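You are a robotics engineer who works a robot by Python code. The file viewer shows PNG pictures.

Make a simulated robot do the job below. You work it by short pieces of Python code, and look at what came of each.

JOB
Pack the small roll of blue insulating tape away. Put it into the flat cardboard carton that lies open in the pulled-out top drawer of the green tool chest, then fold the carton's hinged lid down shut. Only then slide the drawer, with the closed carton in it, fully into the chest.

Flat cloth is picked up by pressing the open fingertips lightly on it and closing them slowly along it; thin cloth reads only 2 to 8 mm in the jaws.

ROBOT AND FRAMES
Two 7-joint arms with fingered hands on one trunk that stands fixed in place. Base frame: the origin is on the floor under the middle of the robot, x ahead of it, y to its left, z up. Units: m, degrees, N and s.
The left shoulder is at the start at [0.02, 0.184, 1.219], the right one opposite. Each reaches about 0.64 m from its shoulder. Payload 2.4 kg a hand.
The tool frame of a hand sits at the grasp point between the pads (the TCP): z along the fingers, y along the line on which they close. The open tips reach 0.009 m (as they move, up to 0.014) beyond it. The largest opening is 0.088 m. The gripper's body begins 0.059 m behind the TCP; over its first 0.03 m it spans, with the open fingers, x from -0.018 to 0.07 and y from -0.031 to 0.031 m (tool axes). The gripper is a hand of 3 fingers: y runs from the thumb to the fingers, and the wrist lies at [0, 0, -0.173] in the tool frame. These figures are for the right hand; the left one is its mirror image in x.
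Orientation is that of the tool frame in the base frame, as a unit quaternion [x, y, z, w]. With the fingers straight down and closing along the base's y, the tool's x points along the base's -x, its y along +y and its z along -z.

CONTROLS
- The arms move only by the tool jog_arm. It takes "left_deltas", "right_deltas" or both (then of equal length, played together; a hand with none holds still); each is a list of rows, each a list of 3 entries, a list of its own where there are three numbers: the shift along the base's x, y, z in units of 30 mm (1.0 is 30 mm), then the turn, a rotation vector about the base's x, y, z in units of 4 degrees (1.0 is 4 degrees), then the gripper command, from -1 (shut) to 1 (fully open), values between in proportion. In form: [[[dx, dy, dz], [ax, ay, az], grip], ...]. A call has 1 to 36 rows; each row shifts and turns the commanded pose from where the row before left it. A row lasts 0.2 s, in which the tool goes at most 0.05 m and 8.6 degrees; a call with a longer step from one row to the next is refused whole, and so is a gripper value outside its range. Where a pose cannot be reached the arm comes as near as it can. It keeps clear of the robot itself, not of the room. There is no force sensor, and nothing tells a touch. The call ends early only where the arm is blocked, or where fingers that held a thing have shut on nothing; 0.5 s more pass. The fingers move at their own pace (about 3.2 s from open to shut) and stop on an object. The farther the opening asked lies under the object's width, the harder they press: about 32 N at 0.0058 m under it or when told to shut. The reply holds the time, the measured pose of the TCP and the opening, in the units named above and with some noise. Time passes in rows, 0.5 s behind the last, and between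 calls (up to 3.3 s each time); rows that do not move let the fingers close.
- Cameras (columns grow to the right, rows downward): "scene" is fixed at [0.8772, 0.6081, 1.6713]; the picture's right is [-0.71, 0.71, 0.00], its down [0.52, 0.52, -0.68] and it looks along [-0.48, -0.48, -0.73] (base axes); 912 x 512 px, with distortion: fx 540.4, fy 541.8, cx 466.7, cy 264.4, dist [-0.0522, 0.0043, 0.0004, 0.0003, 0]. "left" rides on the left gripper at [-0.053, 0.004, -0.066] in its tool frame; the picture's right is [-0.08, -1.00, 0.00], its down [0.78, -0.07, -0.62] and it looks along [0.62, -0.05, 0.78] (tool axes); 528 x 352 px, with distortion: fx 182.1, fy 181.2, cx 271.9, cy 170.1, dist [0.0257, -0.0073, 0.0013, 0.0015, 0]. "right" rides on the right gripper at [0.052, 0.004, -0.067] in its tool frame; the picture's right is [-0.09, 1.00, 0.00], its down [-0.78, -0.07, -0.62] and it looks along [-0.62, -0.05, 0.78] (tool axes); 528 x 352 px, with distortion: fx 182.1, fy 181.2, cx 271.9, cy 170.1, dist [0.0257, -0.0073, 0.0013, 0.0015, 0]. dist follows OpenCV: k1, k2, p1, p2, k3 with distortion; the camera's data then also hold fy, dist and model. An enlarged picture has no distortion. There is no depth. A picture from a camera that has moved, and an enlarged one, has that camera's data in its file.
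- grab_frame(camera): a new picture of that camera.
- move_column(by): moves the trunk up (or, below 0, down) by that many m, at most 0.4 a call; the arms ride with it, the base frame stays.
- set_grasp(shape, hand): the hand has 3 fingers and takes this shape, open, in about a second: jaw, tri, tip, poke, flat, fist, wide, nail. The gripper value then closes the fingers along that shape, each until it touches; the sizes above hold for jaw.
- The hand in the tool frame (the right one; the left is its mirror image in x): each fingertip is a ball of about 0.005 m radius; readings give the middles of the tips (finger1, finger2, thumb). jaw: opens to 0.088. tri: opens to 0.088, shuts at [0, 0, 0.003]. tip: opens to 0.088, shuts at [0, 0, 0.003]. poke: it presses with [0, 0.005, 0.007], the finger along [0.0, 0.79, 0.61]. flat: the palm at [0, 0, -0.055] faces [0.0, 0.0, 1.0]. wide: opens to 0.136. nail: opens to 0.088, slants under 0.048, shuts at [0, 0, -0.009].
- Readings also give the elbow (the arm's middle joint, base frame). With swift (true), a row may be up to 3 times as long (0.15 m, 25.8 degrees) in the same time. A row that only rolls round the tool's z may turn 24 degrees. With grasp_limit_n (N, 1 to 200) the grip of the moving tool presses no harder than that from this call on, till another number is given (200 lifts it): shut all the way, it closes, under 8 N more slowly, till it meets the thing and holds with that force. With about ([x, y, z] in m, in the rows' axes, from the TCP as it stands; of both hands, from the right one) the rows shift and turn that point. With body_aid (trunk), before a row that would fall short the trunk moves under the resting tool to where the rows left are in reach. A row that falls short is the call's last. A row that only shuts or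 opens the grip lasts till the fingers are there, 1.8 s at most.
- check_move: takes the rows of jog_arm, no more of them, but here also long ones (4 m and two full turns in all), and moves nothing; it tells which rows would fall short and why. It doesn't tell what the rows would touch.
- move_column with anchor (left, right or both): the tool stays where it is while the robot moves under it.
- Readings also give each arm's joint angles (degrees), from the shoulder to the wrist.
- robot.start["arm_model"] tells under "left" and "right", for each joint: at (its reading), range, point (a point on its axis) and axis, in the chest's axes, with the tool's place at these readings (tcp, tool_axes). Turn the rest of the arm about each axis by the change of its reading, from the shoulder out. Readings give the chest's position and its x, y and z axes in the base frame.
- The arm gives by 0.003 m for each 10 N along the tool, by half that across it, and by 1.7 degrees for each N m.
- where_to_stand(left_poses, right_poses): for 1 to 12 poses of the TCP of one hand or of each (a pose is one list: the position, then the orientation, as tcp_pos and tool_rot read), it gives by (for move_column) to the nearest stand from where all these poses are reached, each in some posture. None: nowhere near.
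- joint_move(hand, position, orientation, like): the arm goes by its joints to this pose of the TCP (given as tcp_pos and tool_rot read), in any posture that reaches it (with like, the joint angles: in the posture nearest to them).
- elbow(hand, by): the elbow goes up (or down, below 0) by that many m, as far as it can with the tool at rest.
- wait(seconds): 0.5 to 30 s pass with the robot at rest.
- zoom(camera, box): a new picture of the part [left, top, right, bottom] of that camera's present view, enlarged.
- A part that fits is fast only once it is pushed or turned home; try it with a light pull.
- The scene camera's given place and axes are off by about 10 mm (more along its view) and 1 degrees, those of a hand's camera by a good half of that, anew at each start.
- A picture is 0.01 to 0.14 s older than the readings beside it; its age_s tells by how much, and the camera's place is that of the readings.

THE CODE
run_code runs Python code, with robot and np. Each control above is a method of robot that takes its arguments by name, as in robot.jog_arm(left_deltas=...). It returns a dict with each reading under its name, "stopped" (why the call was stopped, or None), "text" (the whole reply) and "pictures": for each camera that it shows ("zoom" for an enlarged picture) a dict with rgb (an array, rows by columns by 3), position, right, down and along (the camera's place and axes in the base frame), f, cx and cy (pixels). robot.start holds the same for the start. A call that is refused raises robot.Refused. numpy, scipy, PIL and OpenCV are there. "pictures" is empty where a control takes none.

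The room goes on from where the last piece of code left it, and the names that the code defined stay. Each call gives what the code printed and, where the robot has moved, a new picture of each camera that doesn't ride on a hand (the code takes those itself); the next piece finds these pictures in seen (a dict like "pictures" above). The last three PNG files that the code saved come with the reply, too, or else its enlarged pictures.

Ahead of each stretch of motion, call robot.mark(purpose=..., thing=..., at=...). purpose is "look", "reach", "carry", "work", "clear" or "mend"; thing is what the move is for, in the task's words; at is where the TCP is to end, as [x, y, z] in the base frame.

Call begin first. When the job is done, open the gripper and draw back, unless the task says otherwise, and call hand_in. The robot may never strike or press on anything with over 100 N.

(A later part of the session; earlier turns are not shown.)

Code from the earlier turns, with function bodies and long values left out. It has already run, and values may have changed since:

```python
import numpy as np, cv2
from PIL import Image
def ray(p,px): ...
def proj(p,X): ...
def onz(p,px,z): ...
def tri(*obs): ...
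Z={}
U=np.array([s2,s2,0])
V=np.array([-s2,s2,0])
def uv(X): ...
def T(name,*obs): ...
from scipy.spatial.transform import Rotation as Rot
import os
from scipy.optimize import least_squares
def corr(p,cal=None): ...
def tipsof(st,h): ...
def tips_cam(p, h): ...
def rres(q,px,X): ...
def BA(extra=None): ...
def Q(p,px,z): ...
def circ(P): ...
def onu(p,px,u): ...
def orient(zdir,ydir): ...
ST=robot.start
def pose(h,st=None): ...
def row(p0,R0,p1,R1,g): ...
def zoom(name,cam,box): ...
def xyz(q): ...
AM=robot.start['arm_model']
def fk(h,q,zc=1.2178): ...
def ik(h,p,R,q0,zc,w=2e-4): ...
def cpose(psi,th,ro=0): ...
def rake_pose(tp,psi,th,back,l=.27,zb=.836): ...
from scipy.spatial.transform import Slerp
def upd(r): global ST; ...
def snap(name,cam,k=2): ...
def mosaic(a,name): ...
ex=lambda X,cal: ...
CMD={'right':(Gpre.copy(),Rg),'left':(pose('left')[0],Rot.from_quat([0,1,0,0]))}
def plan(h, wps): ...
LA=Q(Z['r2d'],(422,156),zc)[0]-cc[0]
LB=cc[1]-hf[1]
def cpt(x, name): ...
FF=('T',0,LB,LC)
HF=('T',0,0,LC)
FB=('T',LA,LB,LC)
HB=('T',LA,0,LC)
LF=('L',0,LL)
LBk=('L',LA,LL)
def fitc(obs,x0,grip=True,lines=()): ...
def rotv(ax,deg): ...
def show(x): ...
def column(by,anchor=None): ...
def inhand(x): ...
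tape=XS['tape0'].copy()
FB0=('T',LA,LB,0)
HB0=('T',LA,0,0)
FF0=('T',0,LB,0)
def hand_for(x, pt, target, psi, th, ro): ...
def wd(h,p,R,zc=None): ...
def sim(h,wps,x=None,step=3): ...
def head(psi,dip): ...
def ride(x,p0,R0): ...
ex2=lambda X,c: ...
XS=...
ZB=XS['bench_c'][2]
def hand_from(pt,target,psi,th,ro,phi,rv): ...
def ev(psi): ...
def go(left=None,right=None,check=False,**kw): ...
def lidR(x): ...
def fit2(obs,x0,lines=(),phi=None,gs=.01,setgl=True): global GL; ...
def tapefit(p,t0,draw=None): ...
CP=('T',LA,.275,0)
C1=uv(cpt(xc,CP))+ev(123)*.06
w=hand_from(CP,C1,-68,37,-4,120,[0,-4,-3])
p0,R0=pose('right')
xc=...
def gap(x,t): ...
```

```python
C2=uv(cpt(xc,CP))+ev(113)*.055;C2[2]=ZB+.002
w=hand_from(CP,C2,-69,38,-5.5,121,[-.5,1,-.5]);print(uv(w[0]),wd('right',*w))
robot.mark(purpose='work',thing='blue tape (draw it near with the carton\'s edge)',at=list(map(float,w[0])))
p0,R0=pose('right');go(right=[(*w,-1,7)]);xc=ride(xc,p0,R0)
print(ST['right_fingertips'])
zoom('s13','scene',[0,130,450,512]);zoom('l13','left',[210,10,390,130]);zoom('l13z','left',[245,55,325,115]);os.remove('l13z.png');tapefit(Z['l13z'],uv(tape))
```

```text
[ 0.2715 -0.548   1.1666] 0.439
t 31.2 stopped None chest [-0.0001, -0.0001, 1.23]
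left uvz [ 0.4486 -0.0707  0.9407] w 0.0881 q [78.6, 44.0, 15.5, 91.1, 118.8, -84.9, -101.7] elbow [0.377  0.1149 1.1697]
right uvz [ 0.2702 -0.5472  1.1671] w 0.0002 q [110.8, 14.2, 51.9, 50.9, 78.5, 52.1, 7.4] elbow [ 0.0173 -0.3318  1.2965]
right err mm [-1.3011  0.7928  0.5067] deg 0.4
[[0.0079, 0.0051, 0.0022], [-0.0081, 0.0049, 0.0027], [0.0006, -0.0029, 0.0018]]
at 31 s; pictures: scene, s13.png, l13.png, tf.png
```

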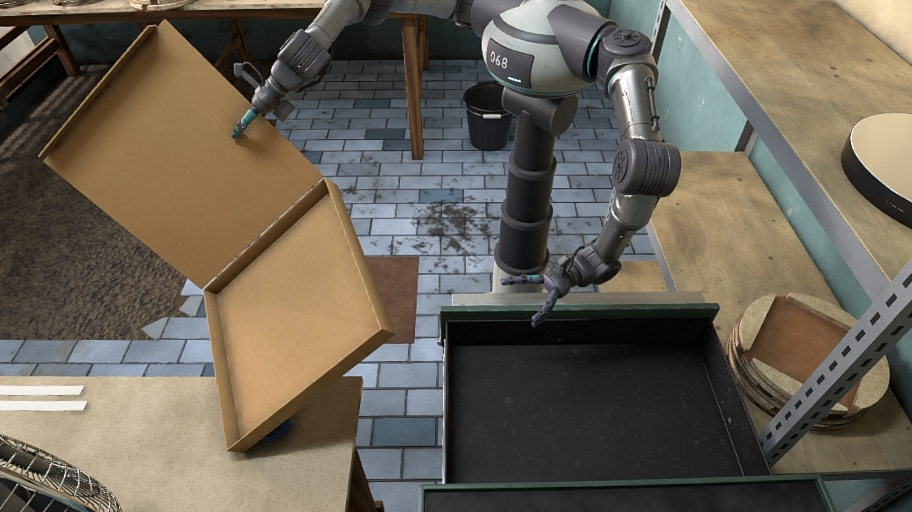

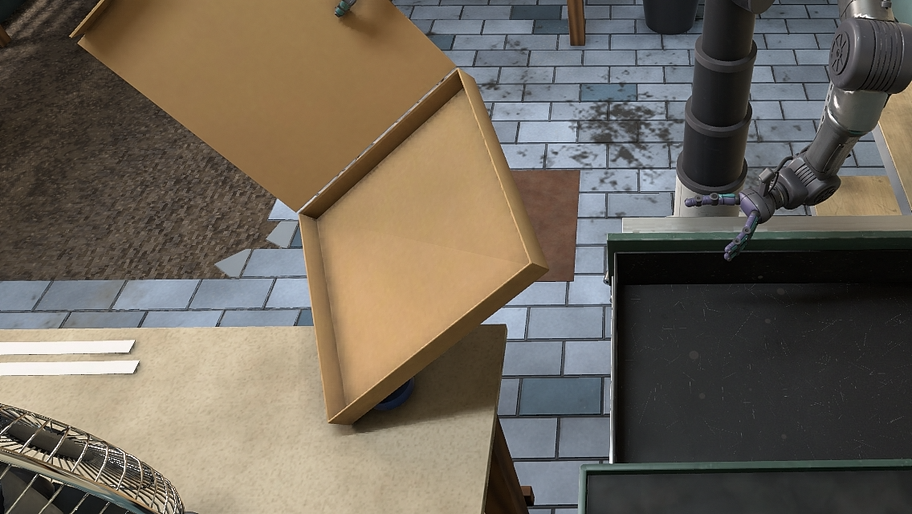

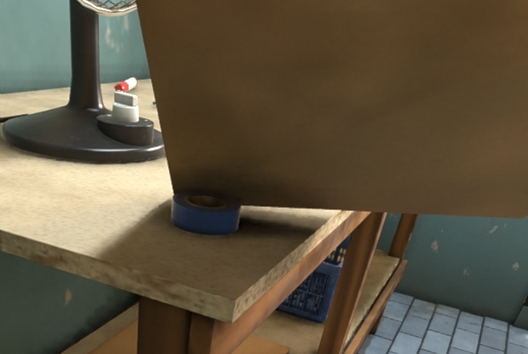

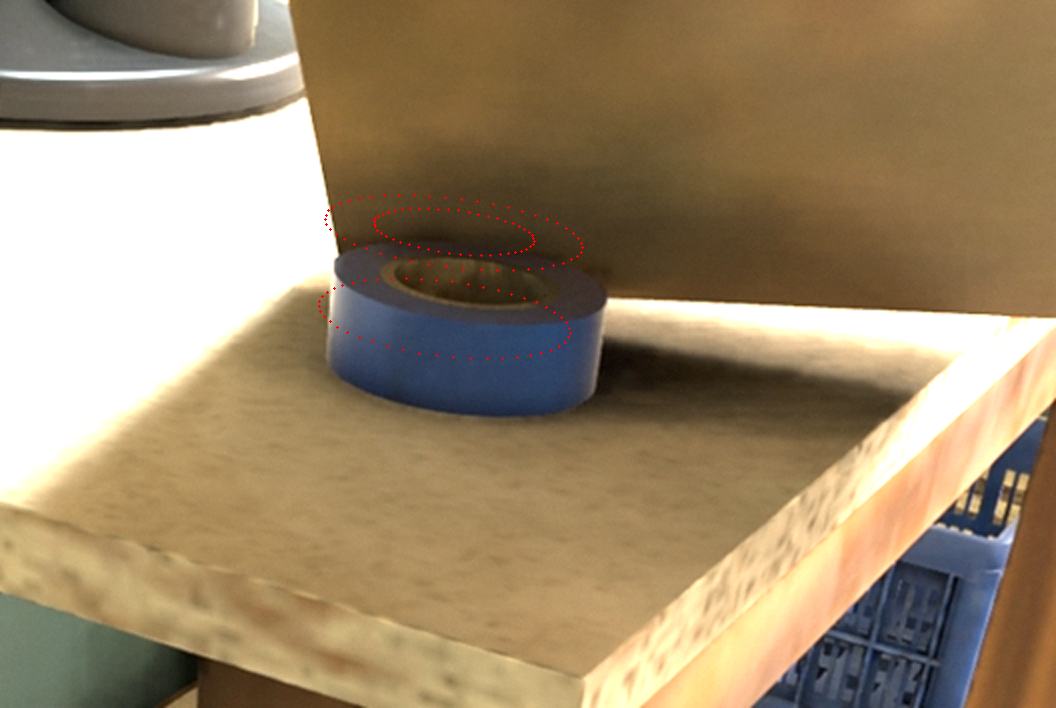

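```python
print('aimed',C2)
xc=fit2([(Z['s13'],(532,261),FF),(Z['s13'],(456,68),HF),(Z['s13'],(298,212),HB),(Z['s13'],(329,422),FB),(Z['s13'],(352,424),FB0),(Z['s13'],(549,270),FF0),(Z['s13'],(77,43),LBk)],xc,lines=[(Z['l13'],(137,0),FB0,FF0),(Z['l13'],(173,190),FB0,FF0),(Z['l13'],(245,206),FB0,HB0),(Z['l13'],(525,217),FB0,HB0)],setgl=False,gs=.003)
show(xc);inhand(xc);print('edge point',uv(cpt(xc,CP)))
def ringfit(obs,t0,r=.0305):
    P=np.array([Q(p,px,z) for p,px,z in obs])[:,:2]
    s=least_squares(lambda t:np.linalg.norm(P-t,axis=1)-r,np.array(t0[:2]));return s.x,(s.fun*1000).round(1)
def lt(p,bot,top,t0): return ringfit([(p,np.array(a)/2-[0,2.5],ZB) for a in bot]+[(p,np.array(a)/2-[0,2.5],ZB+.019) for a in top],t0)
print('before',lt(Z['l11z'],[(317,312),(470,365),(574,340)],[(325,222),(584,254)],uv(tape)))
t,e=lt(Z['l13z'],[(328,358),(490,414),(597,388)],[(335,266),(606,300)],uv(tape)+[-.02,.03,0]);print(t,e);gap(xc,t)
zoom('s13z','scene',[230,365,380,465]);os.remove('s13z.png');tapefit(Z['s13z'],t)
```

```text
aimed [ 0.6205 -0.5218  0.8418]
fit [  0.283   -0.3937   1.0655 -71.4554  36.5388  -6.1986 121.4282] max res mm 2.4 grip on lid (h,n,depth) [0.1484 0.0014 0.0532] was ('L', 0.055, 0.15)
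hinge front [ 0.283  -0.3937  1.0655]
hinge far [ 0.3684 -0.6483  0.8665]
free front [ 0.5875 -0.2691  1.0368]
free far [ 0.6729 -0.5237  0.8378]
lid front [ 0.2135 -0.6299  1.3379]
lid far [ 0.2989 -0.8845  1.1389]
lid in tool frame, rotvec deg [-1.6603  3.4294  0.3772]
edge point [ 0.622  -0.5446  0.8426]
before (array([ 0.6426, -0.5138]), array([ 0.6, -0.1,  0.7,  0.3,  0.1]))
[ 0.6245 -0.4858] [ 0.4 -0.1  0.9  0.3 -0.1]
rim: from far edge 0.0296 from free edge 0.0287 gap -0.001 push dir 118.9 slope 37.0
at 31 s; pictures: tf.png
```

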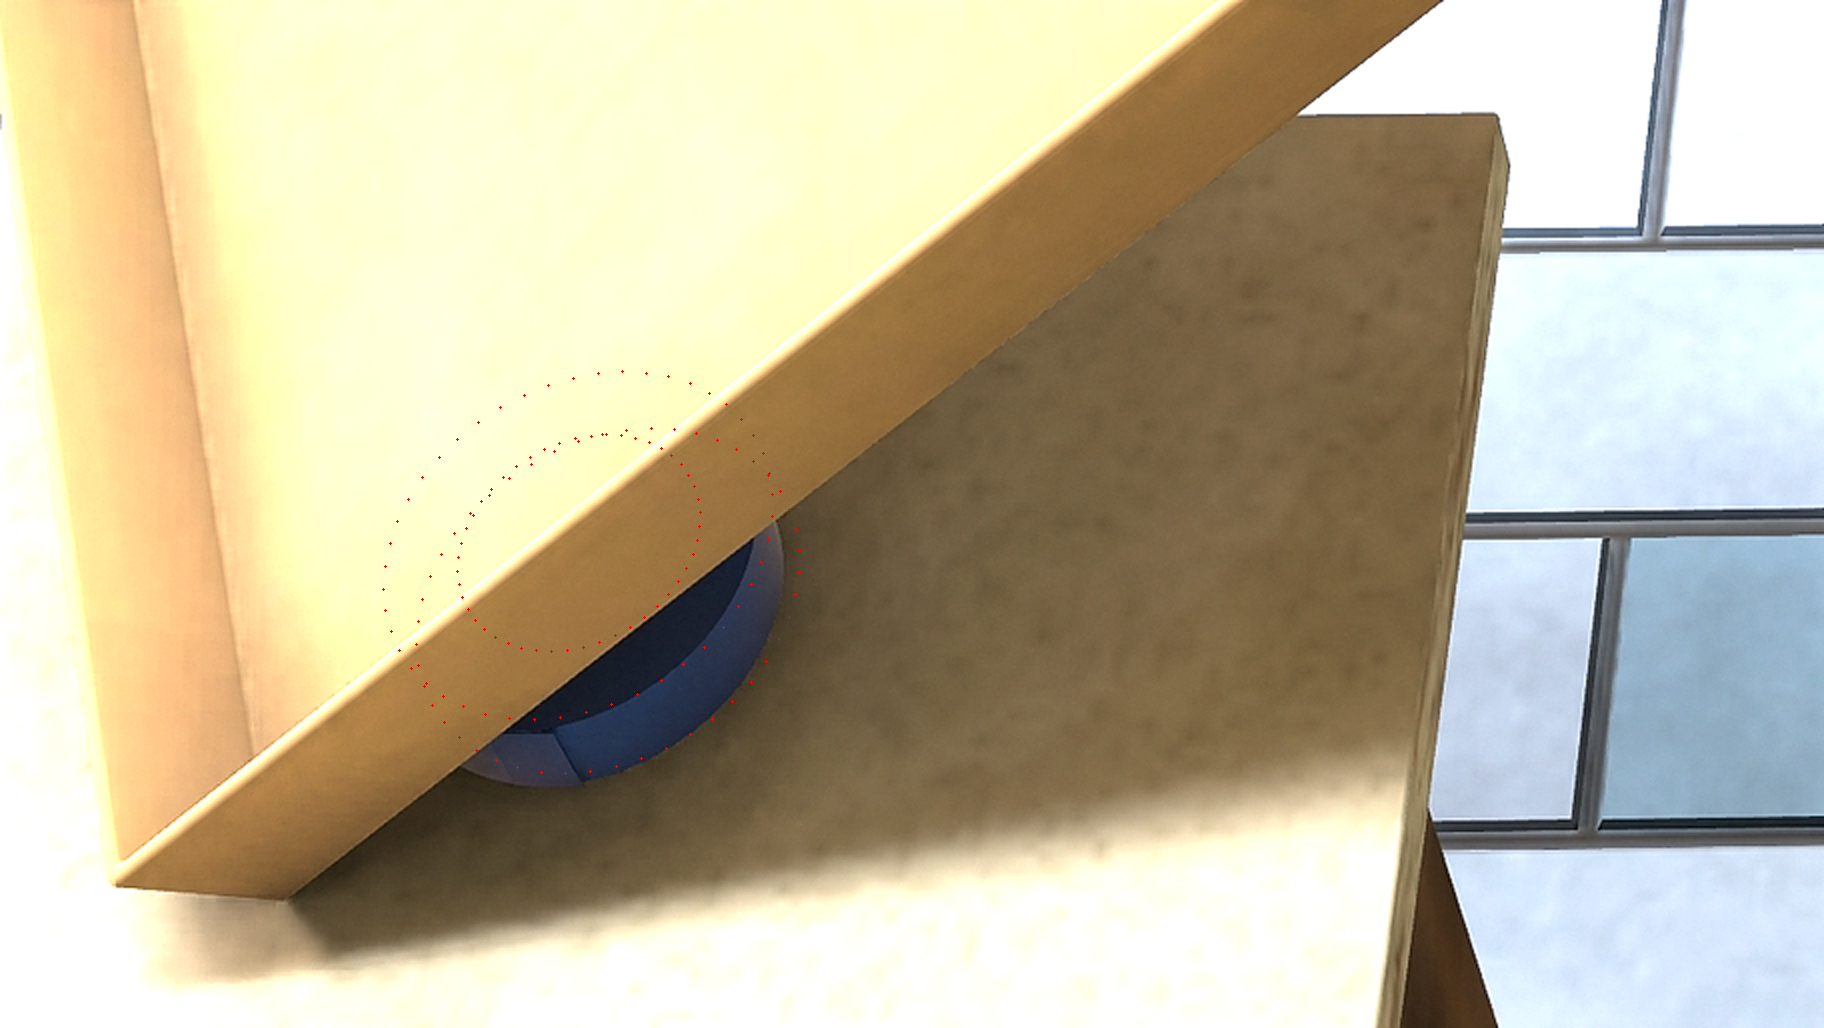

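```python
C3=uv(cpt(xc,CP))+ev(116)*.09;C3[2]=ZB+.003
w=hand_from(CP,C3,-70,38,-6,121,[-1.7,3.5,.4]);print(uv(w[0]),wd('right',*w))
robot.mark(purpose='work',thing='blue tape (draw it near with the carton\'s edge)',at=list(map(float,w[0])))
p0,R0=pose('right');go(right=[(*w,-1,10)]);xc=ride(xc,p0,R0)
print(ST['right_fingertips'])
zoom('s14','scene',[40,90,490,472]);zoom('l14','left',[210,10,390,130]);zoom('s14z','scene',[260,345,410,445])
```

```text
[ 0.2354 -0.4849  1.1699] 0.373
t 33.5 stopped None chest [-0.0001, -0.0, 1.23]
left uvz [ 0.4487 -0.0706  0.9407] w 0.0881 q [78.6, 44.0, 15.5, 91.1, 118.8, -84.9, -101.7] elbow [0.377  0.1149 1.1697]
right uvz [ 0.236  -0.4847  1.1688] w 0.0002 q [124.0, 23.7, 48.6, 85.8, 70.6, 58.5, 27.7] elbow [-0.0313 -0.341   1.3436]
right err mm [ 0.5959  0.1538 -1.0926] deg 0.3
[[0.008, 0.0043, 0.0013], [-0.0081, 0.0049, 0.0027], [0.0006, -0.0029, 0.0018]]
at 34 s; pictures: scene, s14.png, l14.png, s14z.png
```

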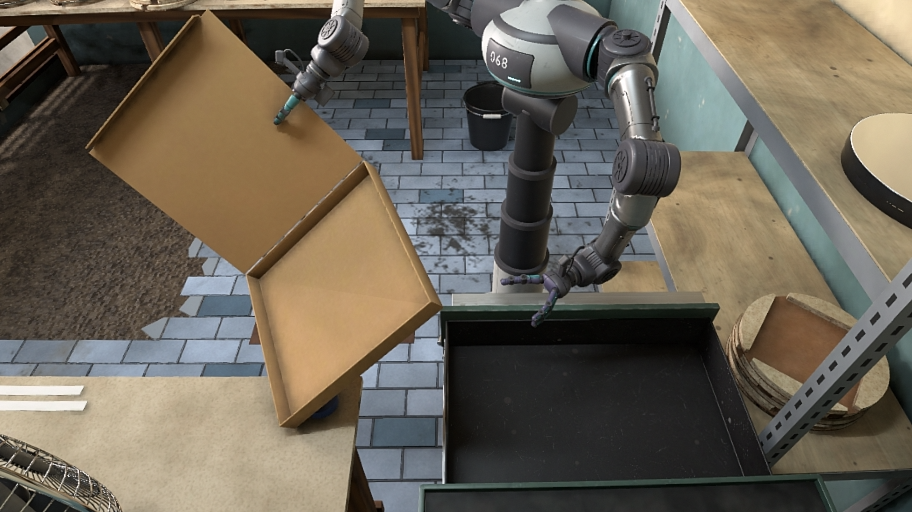

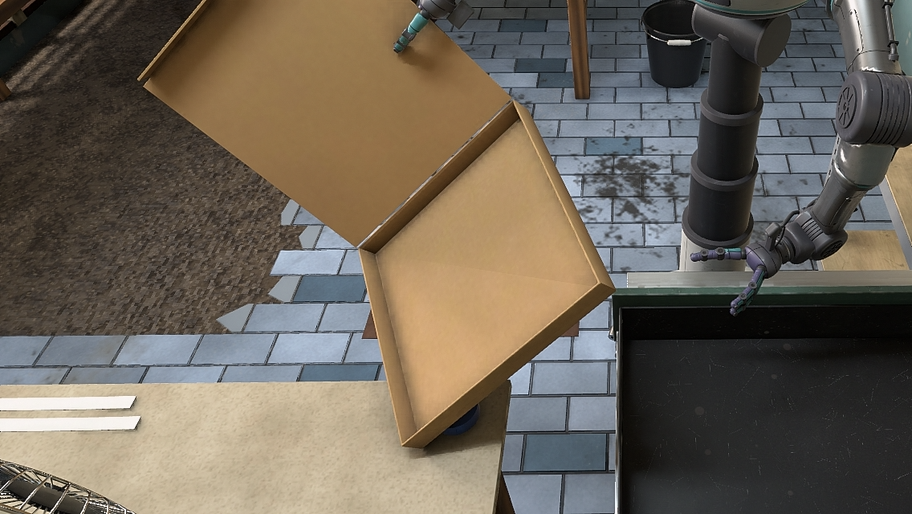

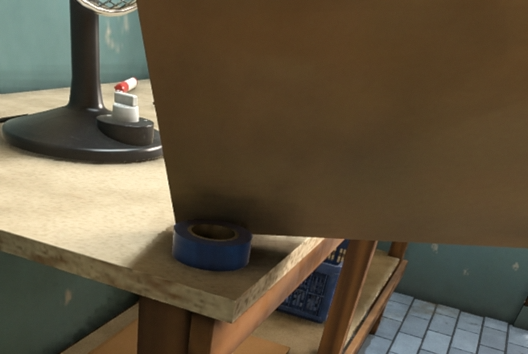

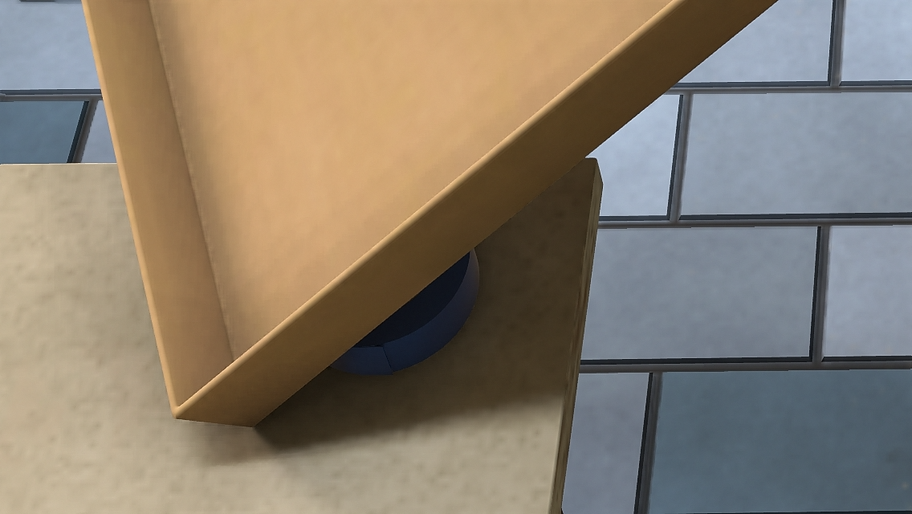

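```python
print('aimed',C3)
xc=fit2([(Z['s14'],(599,281),FF),(Z['s14'],(512,99),HF),(Z['s14'],(358,247),HB),(Z['s14'],(402,446),FB),(Z['s14'],(423,449),FB0),(Z['s14'],(614,291),FF0),(Z['s14'],(143,87),LBk)],xc,lines=[(Z['l14'],(137,0),FB0,FF0),(Z['l14'],(175,220),FB0,FF0),(Z['l14'],(255,235),FB0,HB0),(Z['l14'],(525,247),FB0,HB0)],setgl=False,gs=.003)
show(xc);inhand(xc);print('edge point',uv(cpt(xc,CP)))
p=Z['s14z'];t,e=ringfit([(p,a,ZB) for a in [(335,368),(390,373),(440,350),(470,316),(479,282)]]+[(p,a,ZB+.019) for a in [(384,345),(440,312),(468,265)]],[.59,-.41]);print(t,e)
bc=Q(p,(594,158),ZB);print('corner',bc,'rel',t-bc[:2]);gap(xc,t)
p=Z['l14'];print(ringfit([(p,(172,253),ZB),(p,(215,270),ZB),(p,(249,262),ZB),(p,(174,227),ZB+.019),(p,(252,236),ZB+.019)],t))
sl2=uv(np.array([.0197,.1843,0]))
for a in [.014,.016,.018,.02]: print(a,np.linalg.norm(uv(XS['bench_c'])[:2]+[a,-a]-sl2[:2]))
m=AM['left'];P=np.array(m['point']);print(np.linalg.norm(P[3]-P[1]),np.linalg.norm(P[5]-P[3]),np.linalg.norm(np.array(m['tcp'])-P[5]))
# inner radius
print([np.linalg.norm(Q(Z['s_tape'],a,ZB+.019)-Q(Z['s_tape'],b,ZB+.019)) for a,b in [((265,278),(352,259)),((231,287),(386,252))]])
```

```text
aimed [ 0.5825 -0.4637  0.8428]
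fit [  0.2441  -0.3277   1.0737 -71.1696  38.625   -5.8548 120.1119] max res mm 2.7 grip on lid (h,n,depth) [0.1468 0.0015 0.0547] was ('L', 0.055, 0.15)
hinge front [ 0.2441 -0.3277  1.0737]
hinge far [ 0.3284 -0.5748  0.865 ]
free front [ 0.5482 -0.2017  1.0473]
free far [ 0.6325 -0.4489  0.8387]
lid front [ 0.1841 -0.5733  1.3404]
lid far [ 0.2684 -0.8205  1.1318]
lid in tool frame, rotvec deg [-3.0305  3.2463  0.3158]
edge point [ 0.5816 -0.47    0.8431]
[ 0.5856 -0.4147] [-0.1 -0.1 -0.1  0.2  0.   0.4 -0.3  0. ]
corner [ 0.5347 -0.3512  0.8398] rel [ 0.0509 -0.0635]
rim: from far edge 0.0261 from free edge 0.0288 gap -0.0019 push dir 118.2 slope 39.0
(array([ 0.5841, -0.4124]), array([ 0.5, -0.3,  1.1,  0.4, -0.1]))
0.014 0.6287090789089976
0.016 0.6315272213097878
0.018 0.634345455259138
0.02 0.6371637795422653
0.24065980137945764 0.2223607204521518 0.17310002888503515
[np.float64(0.034935696997339276), np.float64(0.06221177854631813)]
at 34 s; pictures: none, as the robot has not moved
```

```python
p0,R0=pose('right');pt=CMD['right'][0]+xyz(ev(125)*.04)
robot.mark(purpose='work',thing='blue tape (draw it near with the carton\'s edge)',at=list(map(float,pt)))
go(right=[(pt,None,-1,6)]);xc=ride(xc,p0,R0)
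zoom('l15','left',[240,70,340,135]);zoom('s15z','scene',[280,335,410,425])
```

```text
t 35.2 stopped None chest [0.0, -0.0, 1.23]
left uvz [ 0.4487 -0.0707  0.9406] w 0.0881 q [78.6, 44.0, 15.5, 91.1, 118.8, -84.9, -101.7] elbow [0.377  0.1149 1.1697]
right uvz [ 0.2124 -0.4516  1.1687] w 0.0002 q [129.3, 26.9, 47.9, 100.4, 67.8, 63.1, 36.7] elbow [-0.0491 -0.3381  1.3555]
right err mm [-0.0077  0.5511 -1.1926] deg 0.2
at 35 s; pictures: scene, l15.png, s15z.png
```

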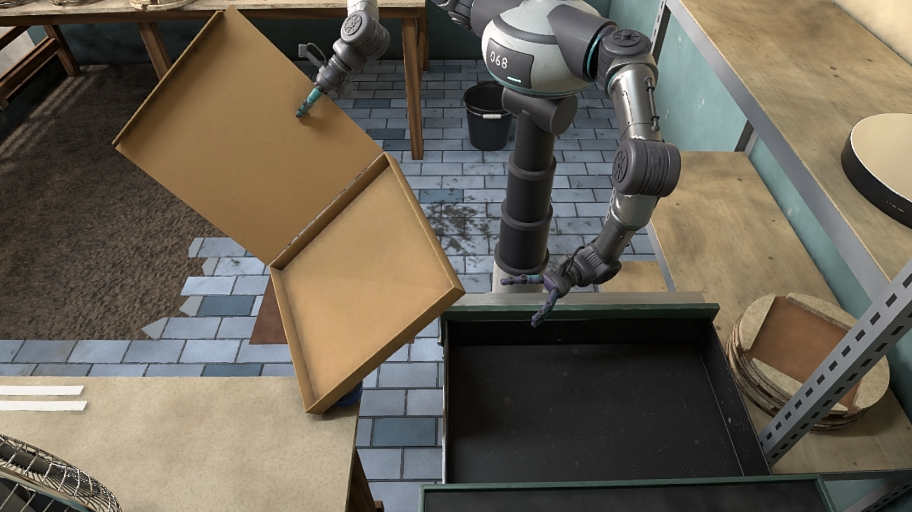

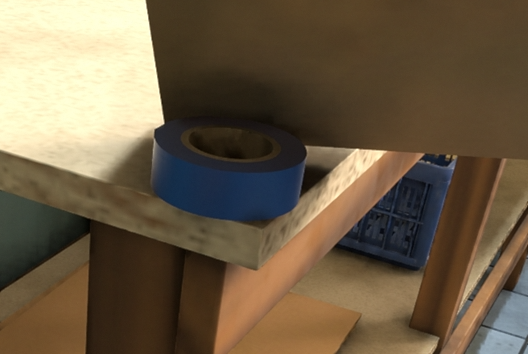

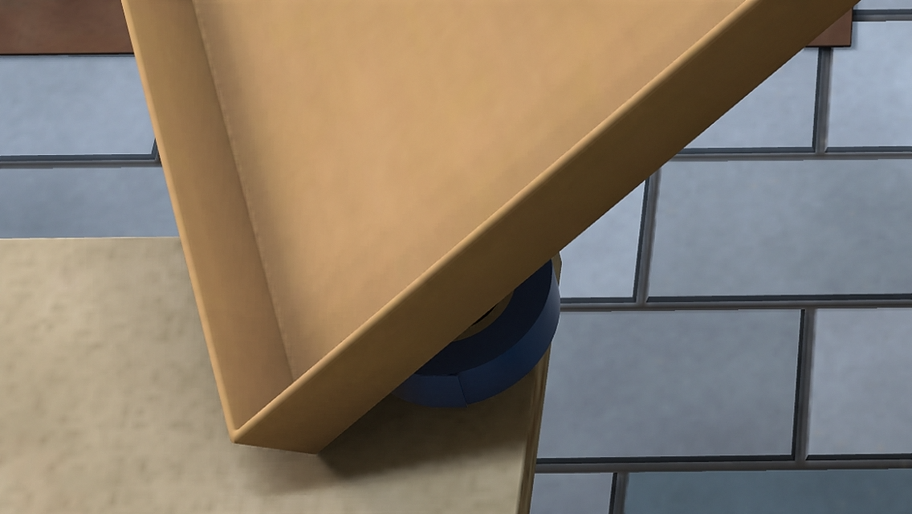

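```python
p=Z['s15z'];t,e=ringfit([(p,a,ZB) for a in [(405,400),(465,405),(515,383),(546,349),(559,312)]]+[(p,a,ZB+.019) for a in [(458,375),(520,343),(550,285)]],[.56,-.38],.031);print(t,e,'rel',t-bc[:2],'corner',Q(p,(320,454),ZB))
p=Z['l15'];t2,e=ringfit([(p,(150,180),ZB),(p,(190,212),ZB),(p,(245,221),ZB),(p,(297,203),ZB),(p,(154,135),ZB+.019),(p,(306,152),ZB+.019),(p,(240,172),ZB+.019)],t,.031);print(t2,e,'rel',t2-Q(p,(260,231),ZB)[:2])
```

```text
[ 0.5638 -0.3766] [-0.4 -0.3 -0.3 -0.4 -0.1  0.6  0.7 -0.1] rel [ 0.0291 -0.0253] corner [ 0.6093 -0.4109  0.8398]
[ 0.5626 -0.3728] [-0.1 -0.4  0.4 -0.2 -0.2 -0.4  0.1] rel [ 0.0287 -0.0286]
at 35 s; pictures: none, as the robot has not moved
```

```python
p0,R0=pose('right');pt=CMD['right'][0]+xyz([-.011,.0055,0])
robot.mark(purpose='work',thing='blue tape (draw it near with the carton\'s edge)',at=list(map(float,pt)))
go(right=[(pt,None,-1,3)]);xc=ride(xc,p0,R0)
zoom('l16','left',[240,70,340,135]);zoom('s16z','scene',[280,335,410,425]);zoom('s16','scene',[60,0,510,440])
```

```text
t 36.1 stopped None chest [-0.0002, -0.0002, 1.23]
left uvz [ 0.4485 -0.0706  0.9408] w 0.0881 q [78.6, 44.0, 15.5, 91.1, 118.8, -84.9, -101.7] elbow [0.377  0.1149 1.1697]
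right uvz [ 0.2019 -0.4448  1.171 ] w 0.0002 q [131.0, 28.8, 47.5, 104.5, 66.9, 64.1, 38.3] elbow [-0.0629 -0.3409  1.3608]
right err mm [0.5271 1.8393 1.1074] deg 0.3
at 36 s; pictures: scene, l16.png, s16z.png, s16.png
```

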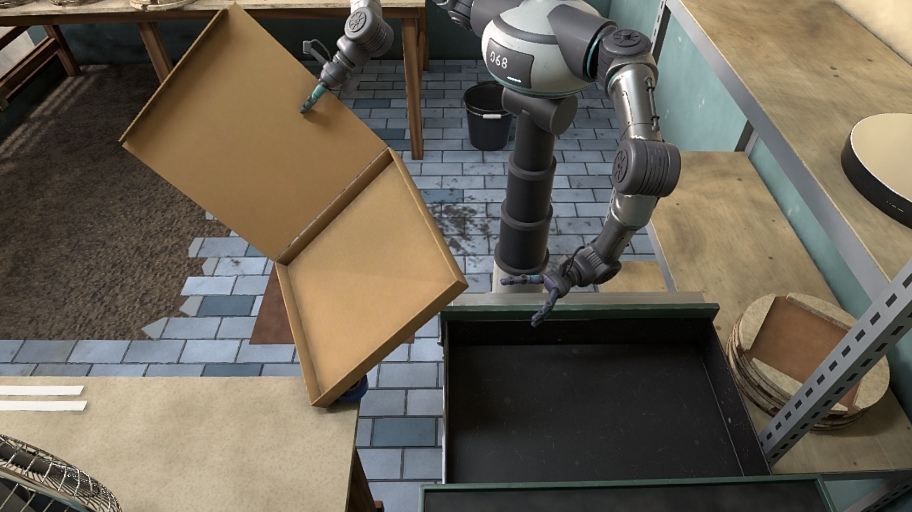

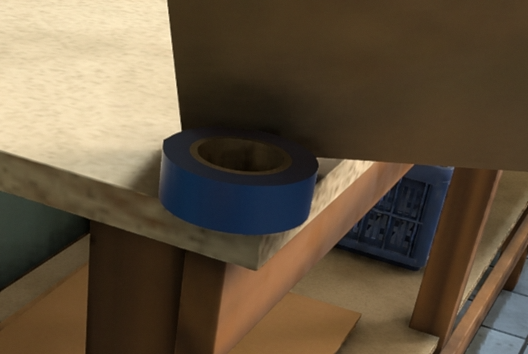

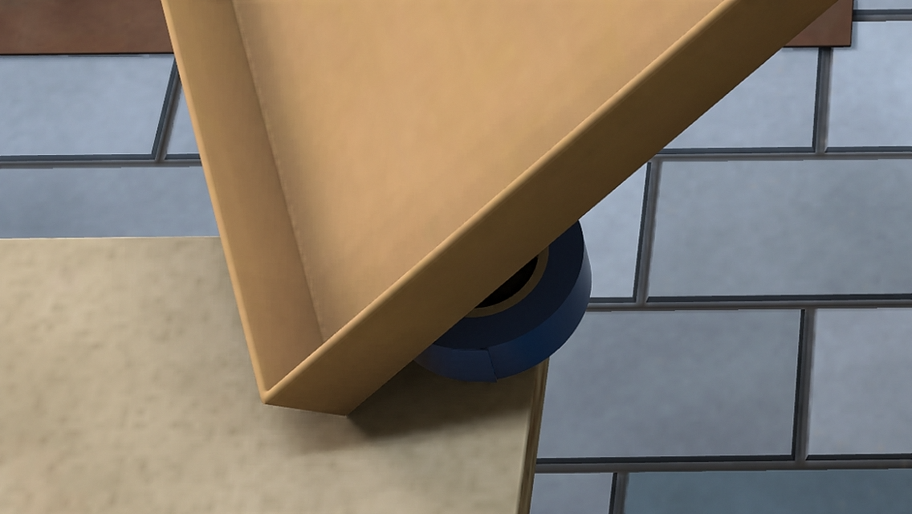

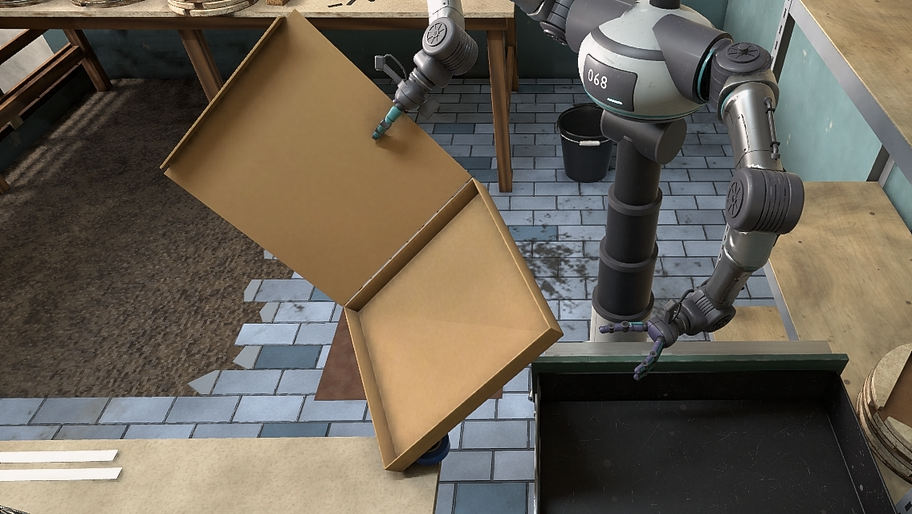

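```python
p=Z['s16z'];t,e=ringfit([(p,a,ZB) for a in [(430,371),(497,380),(549,356),(580,320),(591,285)]]+[(p,a,ZB+.019) for a in [(489,349),(552,316),(583,255)]],[.56,-.38],.031);print(t,e,'rel',t-bc[:2],'corner',Q(p,(347,416),ZB),'edges',Q(p,(210,237),ZB),Q(p,(537,368),ZB))
p=Z['l16'];t2,e=ringfit([(p,(159,192),ZB),(p,(200,226),ZB),(p,(257,235),ZB),(p,(309,218),ZB),(p,(163,147),ZB+.019),(p,(319,164),ZB+.019),(p,(255,186),ZB+.019)],t,.031);print(t2,e,'rel',t2-Q(Z['l15'],(260,231),ZB)[:2])
xc=fit2([(Z['s16'],(551,327),FF),(Z['s16'],(473,178),HF),(Z['s16'],(342,308),HB),(Z['s16'],(385,469),FB),(Z['s16'],(402,472),FB0),(Z['s16'],(564,337),FF0),(Z['s16'],(164,173),LBk),(Z['s16'],(293,10),LF)],xc,lines=[(Z['l16'],(166,0),FB0,FF0),(Z['l16'],(182,128),FB0,FF0),(Z['l16'],(322,158),FB0,HB0),(Z['l16'],(525,171),FB0,HB0)],setgl=False,gs=.003)
show(xc);inhand(xc);gap(xc,t);print('reach',np.linalg.norm(t-sl2[:2]))
```

```text
[ 0.5553 -0.3679] [-0.3 -0.  -0.3 -0.3  0.   0.5  0.2  0. ] rel [ 0.0206 -0.0167] corner [ 0.597  -0.4049  0.8398] edges [ 0.5348 -0.4578  0.8398] [ 0.5818 -0.3502  0.8398]
[ 0.5535 -0.3641] [-0.  -0.4  0.1  0.  -0.1 -0.4  0.2] rel [ 0.0196 -0.0199]
fit [  0.2082  -0.286    1.0751 -71.1075  39.7657  -5.1751 119.0033] max res mm 2.0 grip on lid (h,n,depth) [0.149  0.     0.0526] was ('L', 0.055, 0.15)
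hinge front [ 0.2082 -0.286   1.0751]
hinge far [ 0.2914 -0.5291  0.8612]
free front [ 0.5132 -0.1615  1.0522]
free far [ 0.5963 -0.4046  0.8383]
lid front [ 0.1522 -0.5367  1.3384]
lid far [ 0.2354 -0.7798  1.1245]
lid in tool frame, rotvec deg [-3.4611  2.1717 -0.1121]
rim: from far edge 0.0267 from free edge 0.023 gap -0.0023 push dir 117.0 slope 40.0
reach 0.6352293537883066
at 36 s; pictures: none, as the robot has not moved
```

```python
TP=np.array([.555,-.3675,ZB+.0095])
def states(seq,pt):
    # seq: [(state,n)], state = target(3), psi, th, ro, phi, rv(3)
    out=[]
    for (a,_),(b,n) in zip(seq,seq[1:]):
        for s in np.linspace(0,1,n+1)[1:]:
            c=np.array(a)*(1-s)+np.array(b)*s;out.append((*hand_from(pt,c[:3],*c[3:7],c[7:]),-1,1))
    return out
def cur(pt): return np.r_[uv(cpt(xc,pt)),xc[3:],np.degrees((pose('right')[1].inv()*lidR(xc)).as_rotvec())]
GL=('L',.0535,.149)
wr=states([(cur(FB0),0),([.63,-.50,ZB+.002,-74,31,-19,125,-3,0,-13],6),([.62,-.645,ZB+.004,-80,19,-19,125,-3,-2,-14],6),([.62,-.66,ZB,-80,18,-4,121,-2,-3,-2],6)],FB0)
sim('right',wr,None,2)
psiL=np.degrees(np.arctan2(*(TP[:2]-sl2[:2])[::-1]));print(psiL)
def online(d,z): return xyz(np.r_[sl2[:2]+ev(psiL)[:2]*d,z])
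RL=head(psiL,6)
wl=[(None,None,1,9),(online(.47,.93),RL,1,9)]
sim('left',wl);go(left=wl,right=wr,check=True)
for h,w in [('left',wl[-1]),('right',wr[-1])]:
    q=np.array(ST[h+'_joint angles'])
    for zc_ in np.linspace(1.23,.915,8): q,e=ik(h,w[0],w[1],q,zc_)
    print(h,q.round(0),round(e,4),wd(h,w[0],w[1],.915),uv(fk(h,q,.915)[2][3]))
```

```text
1 [ 0.225 -0.467  1.189] 0.353 [129.  24.  48.  94.  68.  63.  36.] 0.0 elbow [-0.041 -0.334  1.359]
3 [ 0.249 -0.486  1.209] 0.382 [126.  19.  49.  82.  68.  63.  33.] 0.0 elbow [-0.018 -0.327  1.354]
5 [ 0.274 -0.502  1.228] 0.412 [122.  13.  50.  68.  69.  62.  29.] 0.0 elbow [ 0.009 -0.317  1.344]
7 [ 0.264 -0.512  1.221] 0.405 [122.  14.  47.  71.  63.  63.  37.] 0.0 elbow [ 0.006 -0.32   1.342]
9 [ 0.257 -0.523  1.212] 0.402 [121.  13.  44.  73.  56.  64.  45.] 0.0 elbow [ 0.008 -0.322  1.336]
11 [ 0.252 -0.533  1.201] 0.403 [118.  13.  42.  72.  50.  66.  51.] 0.0 elbow [ 0.014 -0.324  1.325]
13 [ 0.231 -0.53   1.171] 0.384 [118.  16.  39.  81.  45.  69.  59.] 0.0 elbow [ 0.004 -0.333  1.321]
15 [ 0.211 -0.527  1.139] 0.37 [115.  18.  36.  87.  40.  72.  66.] 0.0 elbow [-0.001 -0.341  1.31 ]
17 [ 0.195 -0.523  1.105] 0.362 [112.  19.  34.  90.  35.  75.  72.] 0.0 elbow [-0.002 -0.346  1.295]
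-49.67371160653005
2 [ 0.45 -0.07  0.94] 0.361 [  78.   44.   15.   91.  119.  -85. -101.] 0.0 elbow [0.378 0.111 1.169]
5 [ 0.45 -0.07  0.94] 0.361 [  78.   44.   15.   91.  119.  -85. -101.] 0.0 elbow [0.378 0.111 1.169]
8 [ 0.45 -0.07  0.94] 0.361 [  78.   44.   15.   91.  119.  -85. -101.] 0.0 elbow [0.378 0.111 1.169]
11 [ 0.449 -0.127  0.937] 0.366 [  77.   36.   23.   89.  131.  -80. -107.] 0.0 elbow [0.373 0.076 1.163]
14 [ 0.449 -0.185  0.933] 0.382 [  75.   27.   30.   82.  143.  -75. -111.] 0.0 elbow [0.36  0.039 1.153]
17 [ 0.448 -0.242  0.93 ] 0.41 [  72.   17.   36.   69.  154.  -68. -115.] 0.0 elbow [0.337 0.002 1.14 ]
every row is in reach
left fingertips at the last pose, as now bent (base frame): [[0.496, 0.194, 0.938], [0.494, 0.194, 0.922], [0.487, 0.096, 0.93]]
right fingertips at the last pose, as now bent (base frame): [[0.505, -0.239, 1.109], [0.507, -0.232, 1.095], [0.51, -0.231, 1.106]]
left [148. -23. -15. 112. 164. -48. -52.] 0.0128 0.299 [ 0.1812 -0.0434  1.092 ]
right [140.  18.  56.  61.  67.  72.  11.] 0.0 0.423 [-0.0395 -0.2977  1.0847]
at 36 s; pictures: scene
```

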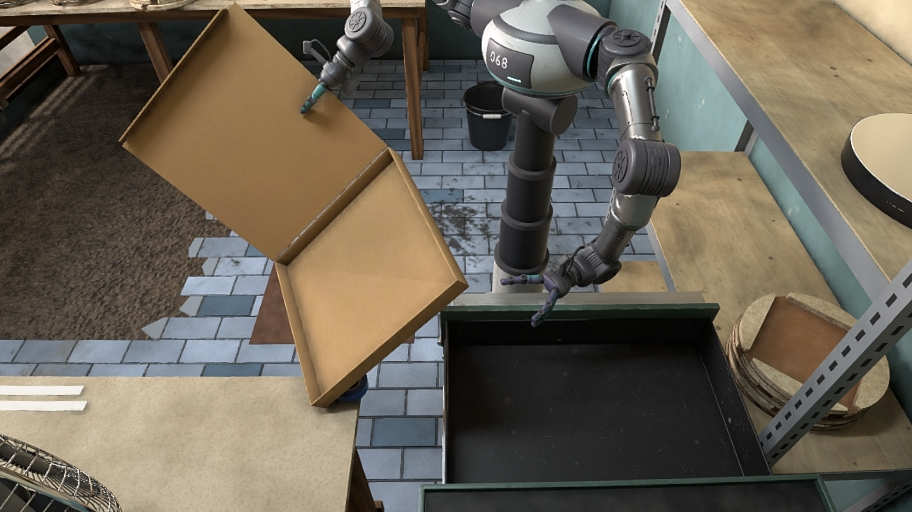

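```python
wl=[(None,None,1,9),(xyz([.475,-.225,.93]),head(-70,8),1,9)]
sim('left',wl,step=9);go(left=wl,right=wr,check=True)
w=wl[-1];q=np.array(ST['left_joint angles'])
for zc_ in np.linspace(1.23,.915,8): q,e=ik('left',w[0],w[1],q,zc_);print(q.round(0),round(e,4),wd('left',w[0],w[1],zc_),uv(fk('left',q,zc_)[2][3]))
way=[w[:2],(online(.575,.862),head(-57,7)),(online(.628,.850),head(-52,6))]
for (a,Ra),(b,Rb) in zip(way,way[1:]):
    sl_=Slerp([0,1],Rot.concatenate([Ra,Rb]))
    for s in np.linspace(0,1,5)[1:]: q,e=ik('left',a+(b-a)*s,sl_(s),q,.915);print(q.round(0),round(e,4),wd('left',a+(b-a)*s,sl_(s),.915),uv(fk('left',q,.915)[2][3]))
```

```text
8 [ 0.45 -0.07  0.94] 0.361 [  78.   44.   15.   91.  119.  -85. -101.] 0.0 elbow [0.378 0.111 1.169]
17 [ 0.475 -0.225  0.93 ] 0.427 [ 75.  22.  23.  59. 125. -58. -86.] 0.0 elbow [0.351 0.021 1.149]
every row is in reach
left fingertips at the last pose, as now bent (base frame): [[0.519, 0.219, 0.938], [0.517, 0.22, 0.922], [0.476, 0.13, 0.93]]
right fingertips at the last pose, as now bent (base frame): [[0.505, -0.239, 1.109], [0.507, -0.232, 1.095], [0.51, -0.231, 1.106]]
[ 74.  24.  30.  59. 120. -56. -89.] 0.0 0.427 [0.3533 0.0303 1.1453]
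[ 85.  30.  29.  74. 122. -54. -95.] 0.0 0.399 [0.3705 0.0427 1.1437]
[ 96.  34.  27.  85. 125. -51. -99.] 0.0 0.375 [0.3782 0.0565 1.137 ]
[ 106.   37.   27.   93.  128.  -47. -102.] 0.0 0.355 [0.3797 0.0723 1.1259]
[ 115.   40.   26.   99.  131.  -41. -105.] 0.0 0.339 [0.3762 0.0883 1.1111]
[ 125.   41.   24.  102.  134.  -36. -105.] 0.0 0.33 [0.3682 0.102  1.094 ]
[ 134.   41.   23.  104.  137.  -29. -104.] 0.0 0.326 [0.3573 0.1141 1.0735]
[ 142.   41.   24.  103.  140.  -22. -103.] 0.0 0.328 [0.3452 0.1243 1.0486]
[ 136.   33.   24.   97.  146.  -27. -103.] 0.0 0.343 [0.3454 0.088  1.0456]
[ 129.   26.   24.   90.  152.  -30. -104.] 0.0 0.362 [0.3438 0.0535 1.0357]
[ 123.   20.   24.   82.  158.  -32. -104.] 0.0 0.383 [0.34   0.021  1.0197]
[ 116.   13.   23.   71.  164.  -31. -104.] 0.0 0.406 [ 0.3319 -0.0109  0.9984]
[116.   0.   5.  64. 164. -32. -82.] 0.0 0.418 [ 0.3052 -0.0451  0.9948]
[111.  -1.   4.  55. 164. -28. -80.] 0.002 0.431 [ 0.3058 -0.052   0.9775]
[106.  -0.   7.  45. 164. -22. -83.] 0.0032 0.444 [ 0.3099 -0.0548  0.955 ]
[ 97.  -0.  14.  28. 164. -14. -89.] 0.0024 0.458 [ 0.3098 -0.0594  0.9202]
at 36 s; pictures: scene
```

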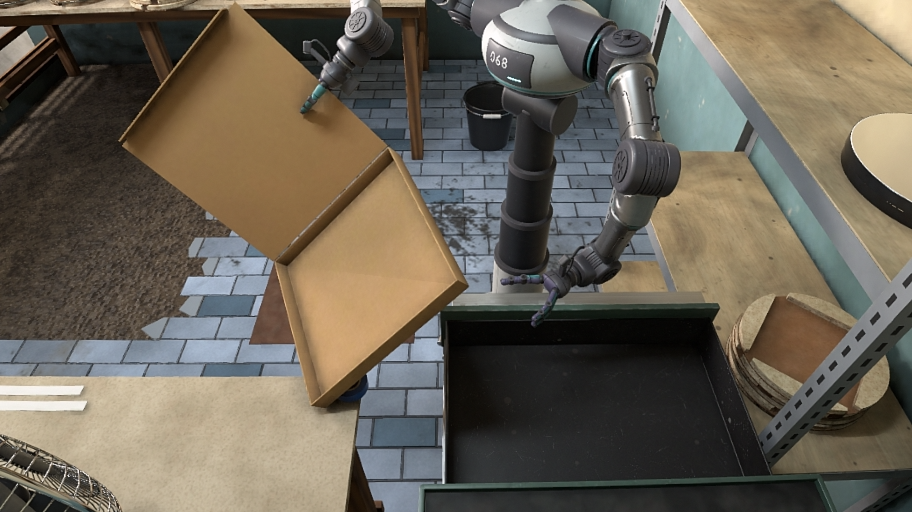

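```python
robot.mark(purpose='carry',thing='cardboard carton (rest it aside, clear of the tape)',at=list(map(float,wr[-1][0])))
p0,R0=pose('right');go(left=wl,right=wr);xc=ride(xc,p0,R0)
print(ST['right_fingertips'])
zoom('s17','scene',[0,60,480,480]);snap('l17','left');zoom('s17z','scene',[280,335,410,425])
```

```text
t 40.2 stopped None chest [-0.0001, -0.0, 1.23]
left uvz [ 0.4744 -0.2254  0.9299] w 0.0881 q [74.8, 22.0, 24.1, 58.5, 123.9, -58.2, -86.7] elbow [0.3483 0.0221 1.1466]
right uvz [ 0.1942 -0.5214  1.1046] w 0.0003 q [112.2, 18.3, 33.3, 91.2, 35.1, 75.1, 73.6] elbow [-0.0043 -0.3451  1.2979]
left err mm [-0.6021 -0.3549 -0.1   ] deg 0.2
right err mm [-0.7606  1.4142 -0.8604] deg 0.4
[[0.0076, 0.0037, 0.0035], [-0.0083, 0.005, 0.0018], [0.0006, -0.0029, 0.0018]]
at 40 s; pictures: scene, s17.png, l17.png, s17z.png
```

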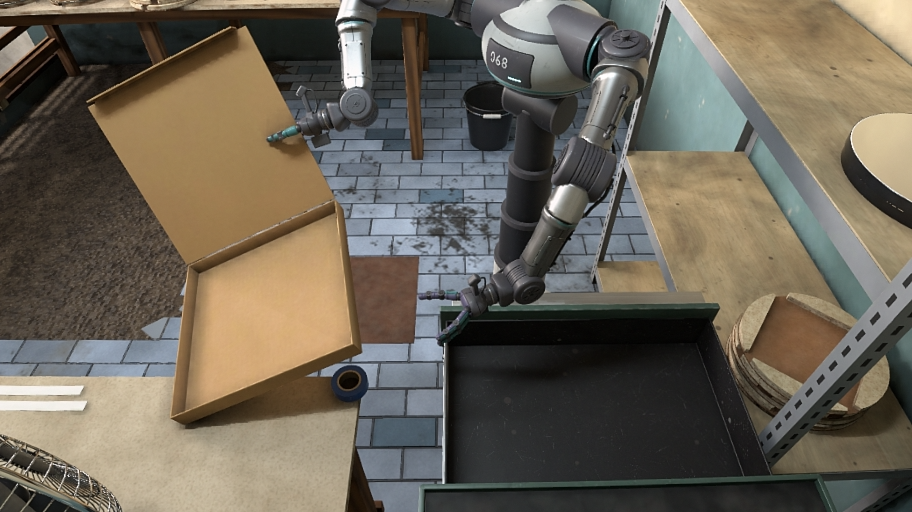

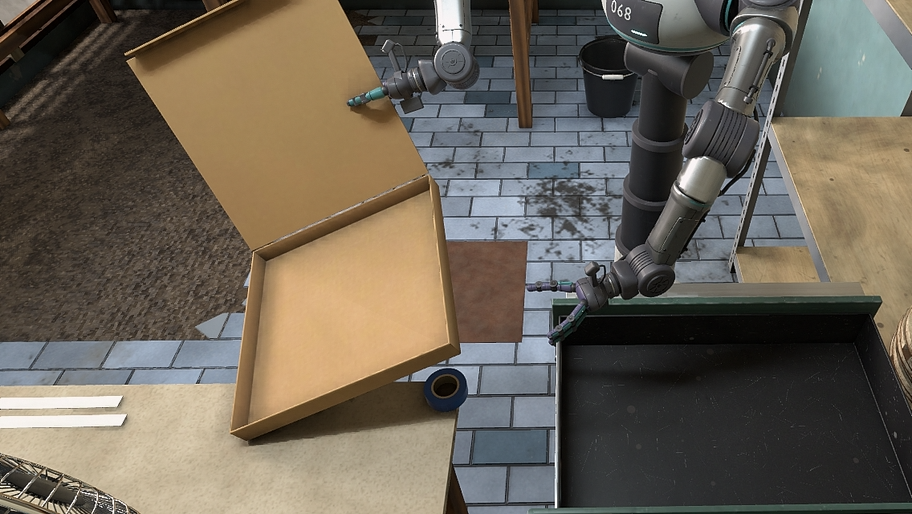

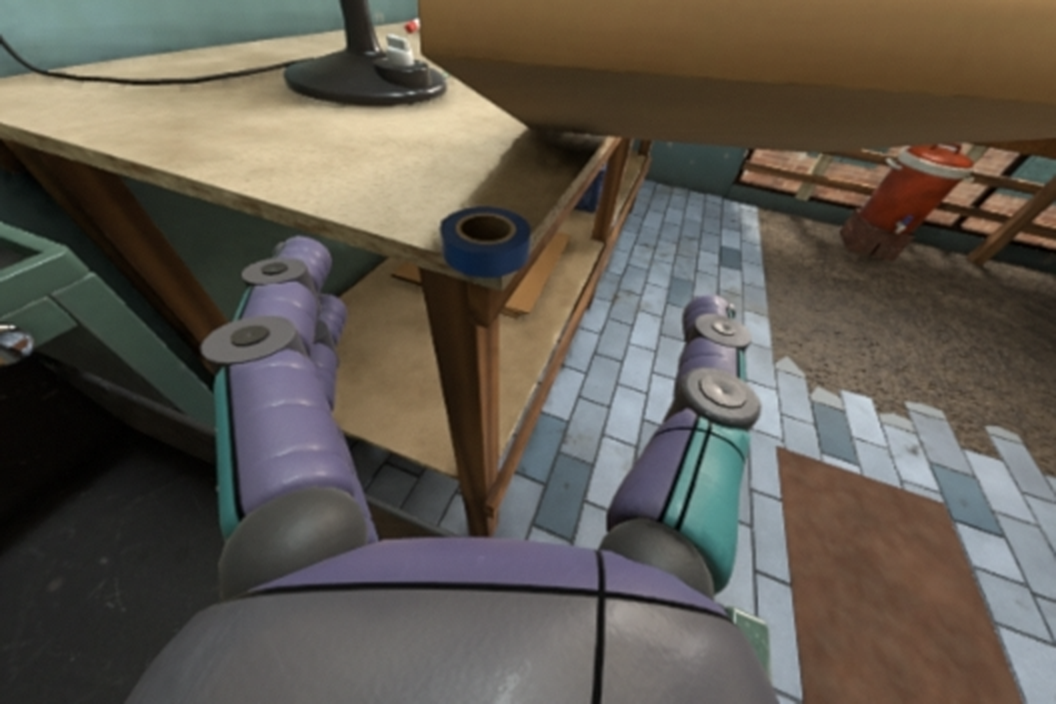

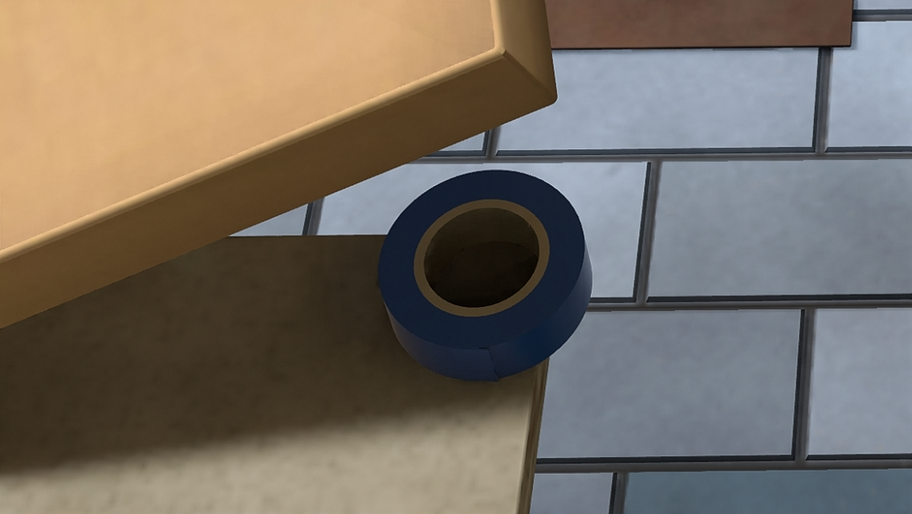

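```python
xc=fit2([(Z['s17'],(449,343),FF),(Z['s17'],(429,174),HF),(Z['s17'],(252,250),HB),(Z['s17'],(230,433),FB),(Z['s17'],(246,441),FB0),(Z['s17'],(460,353),FF0),(Z['s17'],(127,62),LBk),(Z['l17'],(422/2,52/2),FF0),(Z['l17'],(527/2,128/2),FB0)],xc,setgl=False,gs=.003)
show(xc);inhand(xc)
X,e=tri((corr(Z['s17z']),(482,257)),(corr(Z['l17']),(485.5/2-.25,227.5/2-.25)));print('tape top',uv(X),e)
robot.mark(purpose='reach',thing='blue tape',at=list(map(float,online(.628,.85))))
column(-.315,'both')
for h in CMD: p,R=pose(h);print(h,uv(p-CMD[h][0])*1000,np.degrees((R*CMD[h][1].inv()).magnitude()))
```

```text
fit [  0.2428  -0.403    0.9732 -78.2919  20.3373  -2.9374 122.3578] max res mm 3.9 grip on lid (h,n,depth) [0.1472 0.0012 0.0538] was ('L', 0.0535, 0.149)
hinge front [ 0.2428 -0.403   0.9732]
hinge far [ 0.3064 -0.7099  0.8571]
free front [ 0.5646 -0.3303  0.9574]
free far [ 0.6282 -0.6372  0.8412]
lid front [ 0.1045 -0.548   1.2806]
lid far [ 0.1681 -0.8549  1.1644]
lid in tool frame, rotvec deg [-2.0739 -5.6207 -0.3051]
tape top [ 0.5548 -0.3674  0.8589] [0.0, 0.0]
t 45.3 stopped None chest [0.0001, -0.0003, 0.9158]
left uvz [ 0.4753 -0.2256  0.9305] w 0.0881 q [144.1, 35.5, 17.5, 102.8, 134.0, -25.7, -92.3] elbow [0.3358 0.1118 1.0646]
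right uvz [ 0.195  -0.5206  1.1052] w 0.0002 q [143.6, 15.9, 47.7, 61.9, 73.1, 68.3, 13.0] elbow [-0.0347 -0.2843  1.0951]
right [ 0.088   2.2627 -0.2604] 0.35932084391590313
left [ 0.3172 -0.5671  0.5   ] 0.2780656800808754
at 45 s; pictures: scene
```

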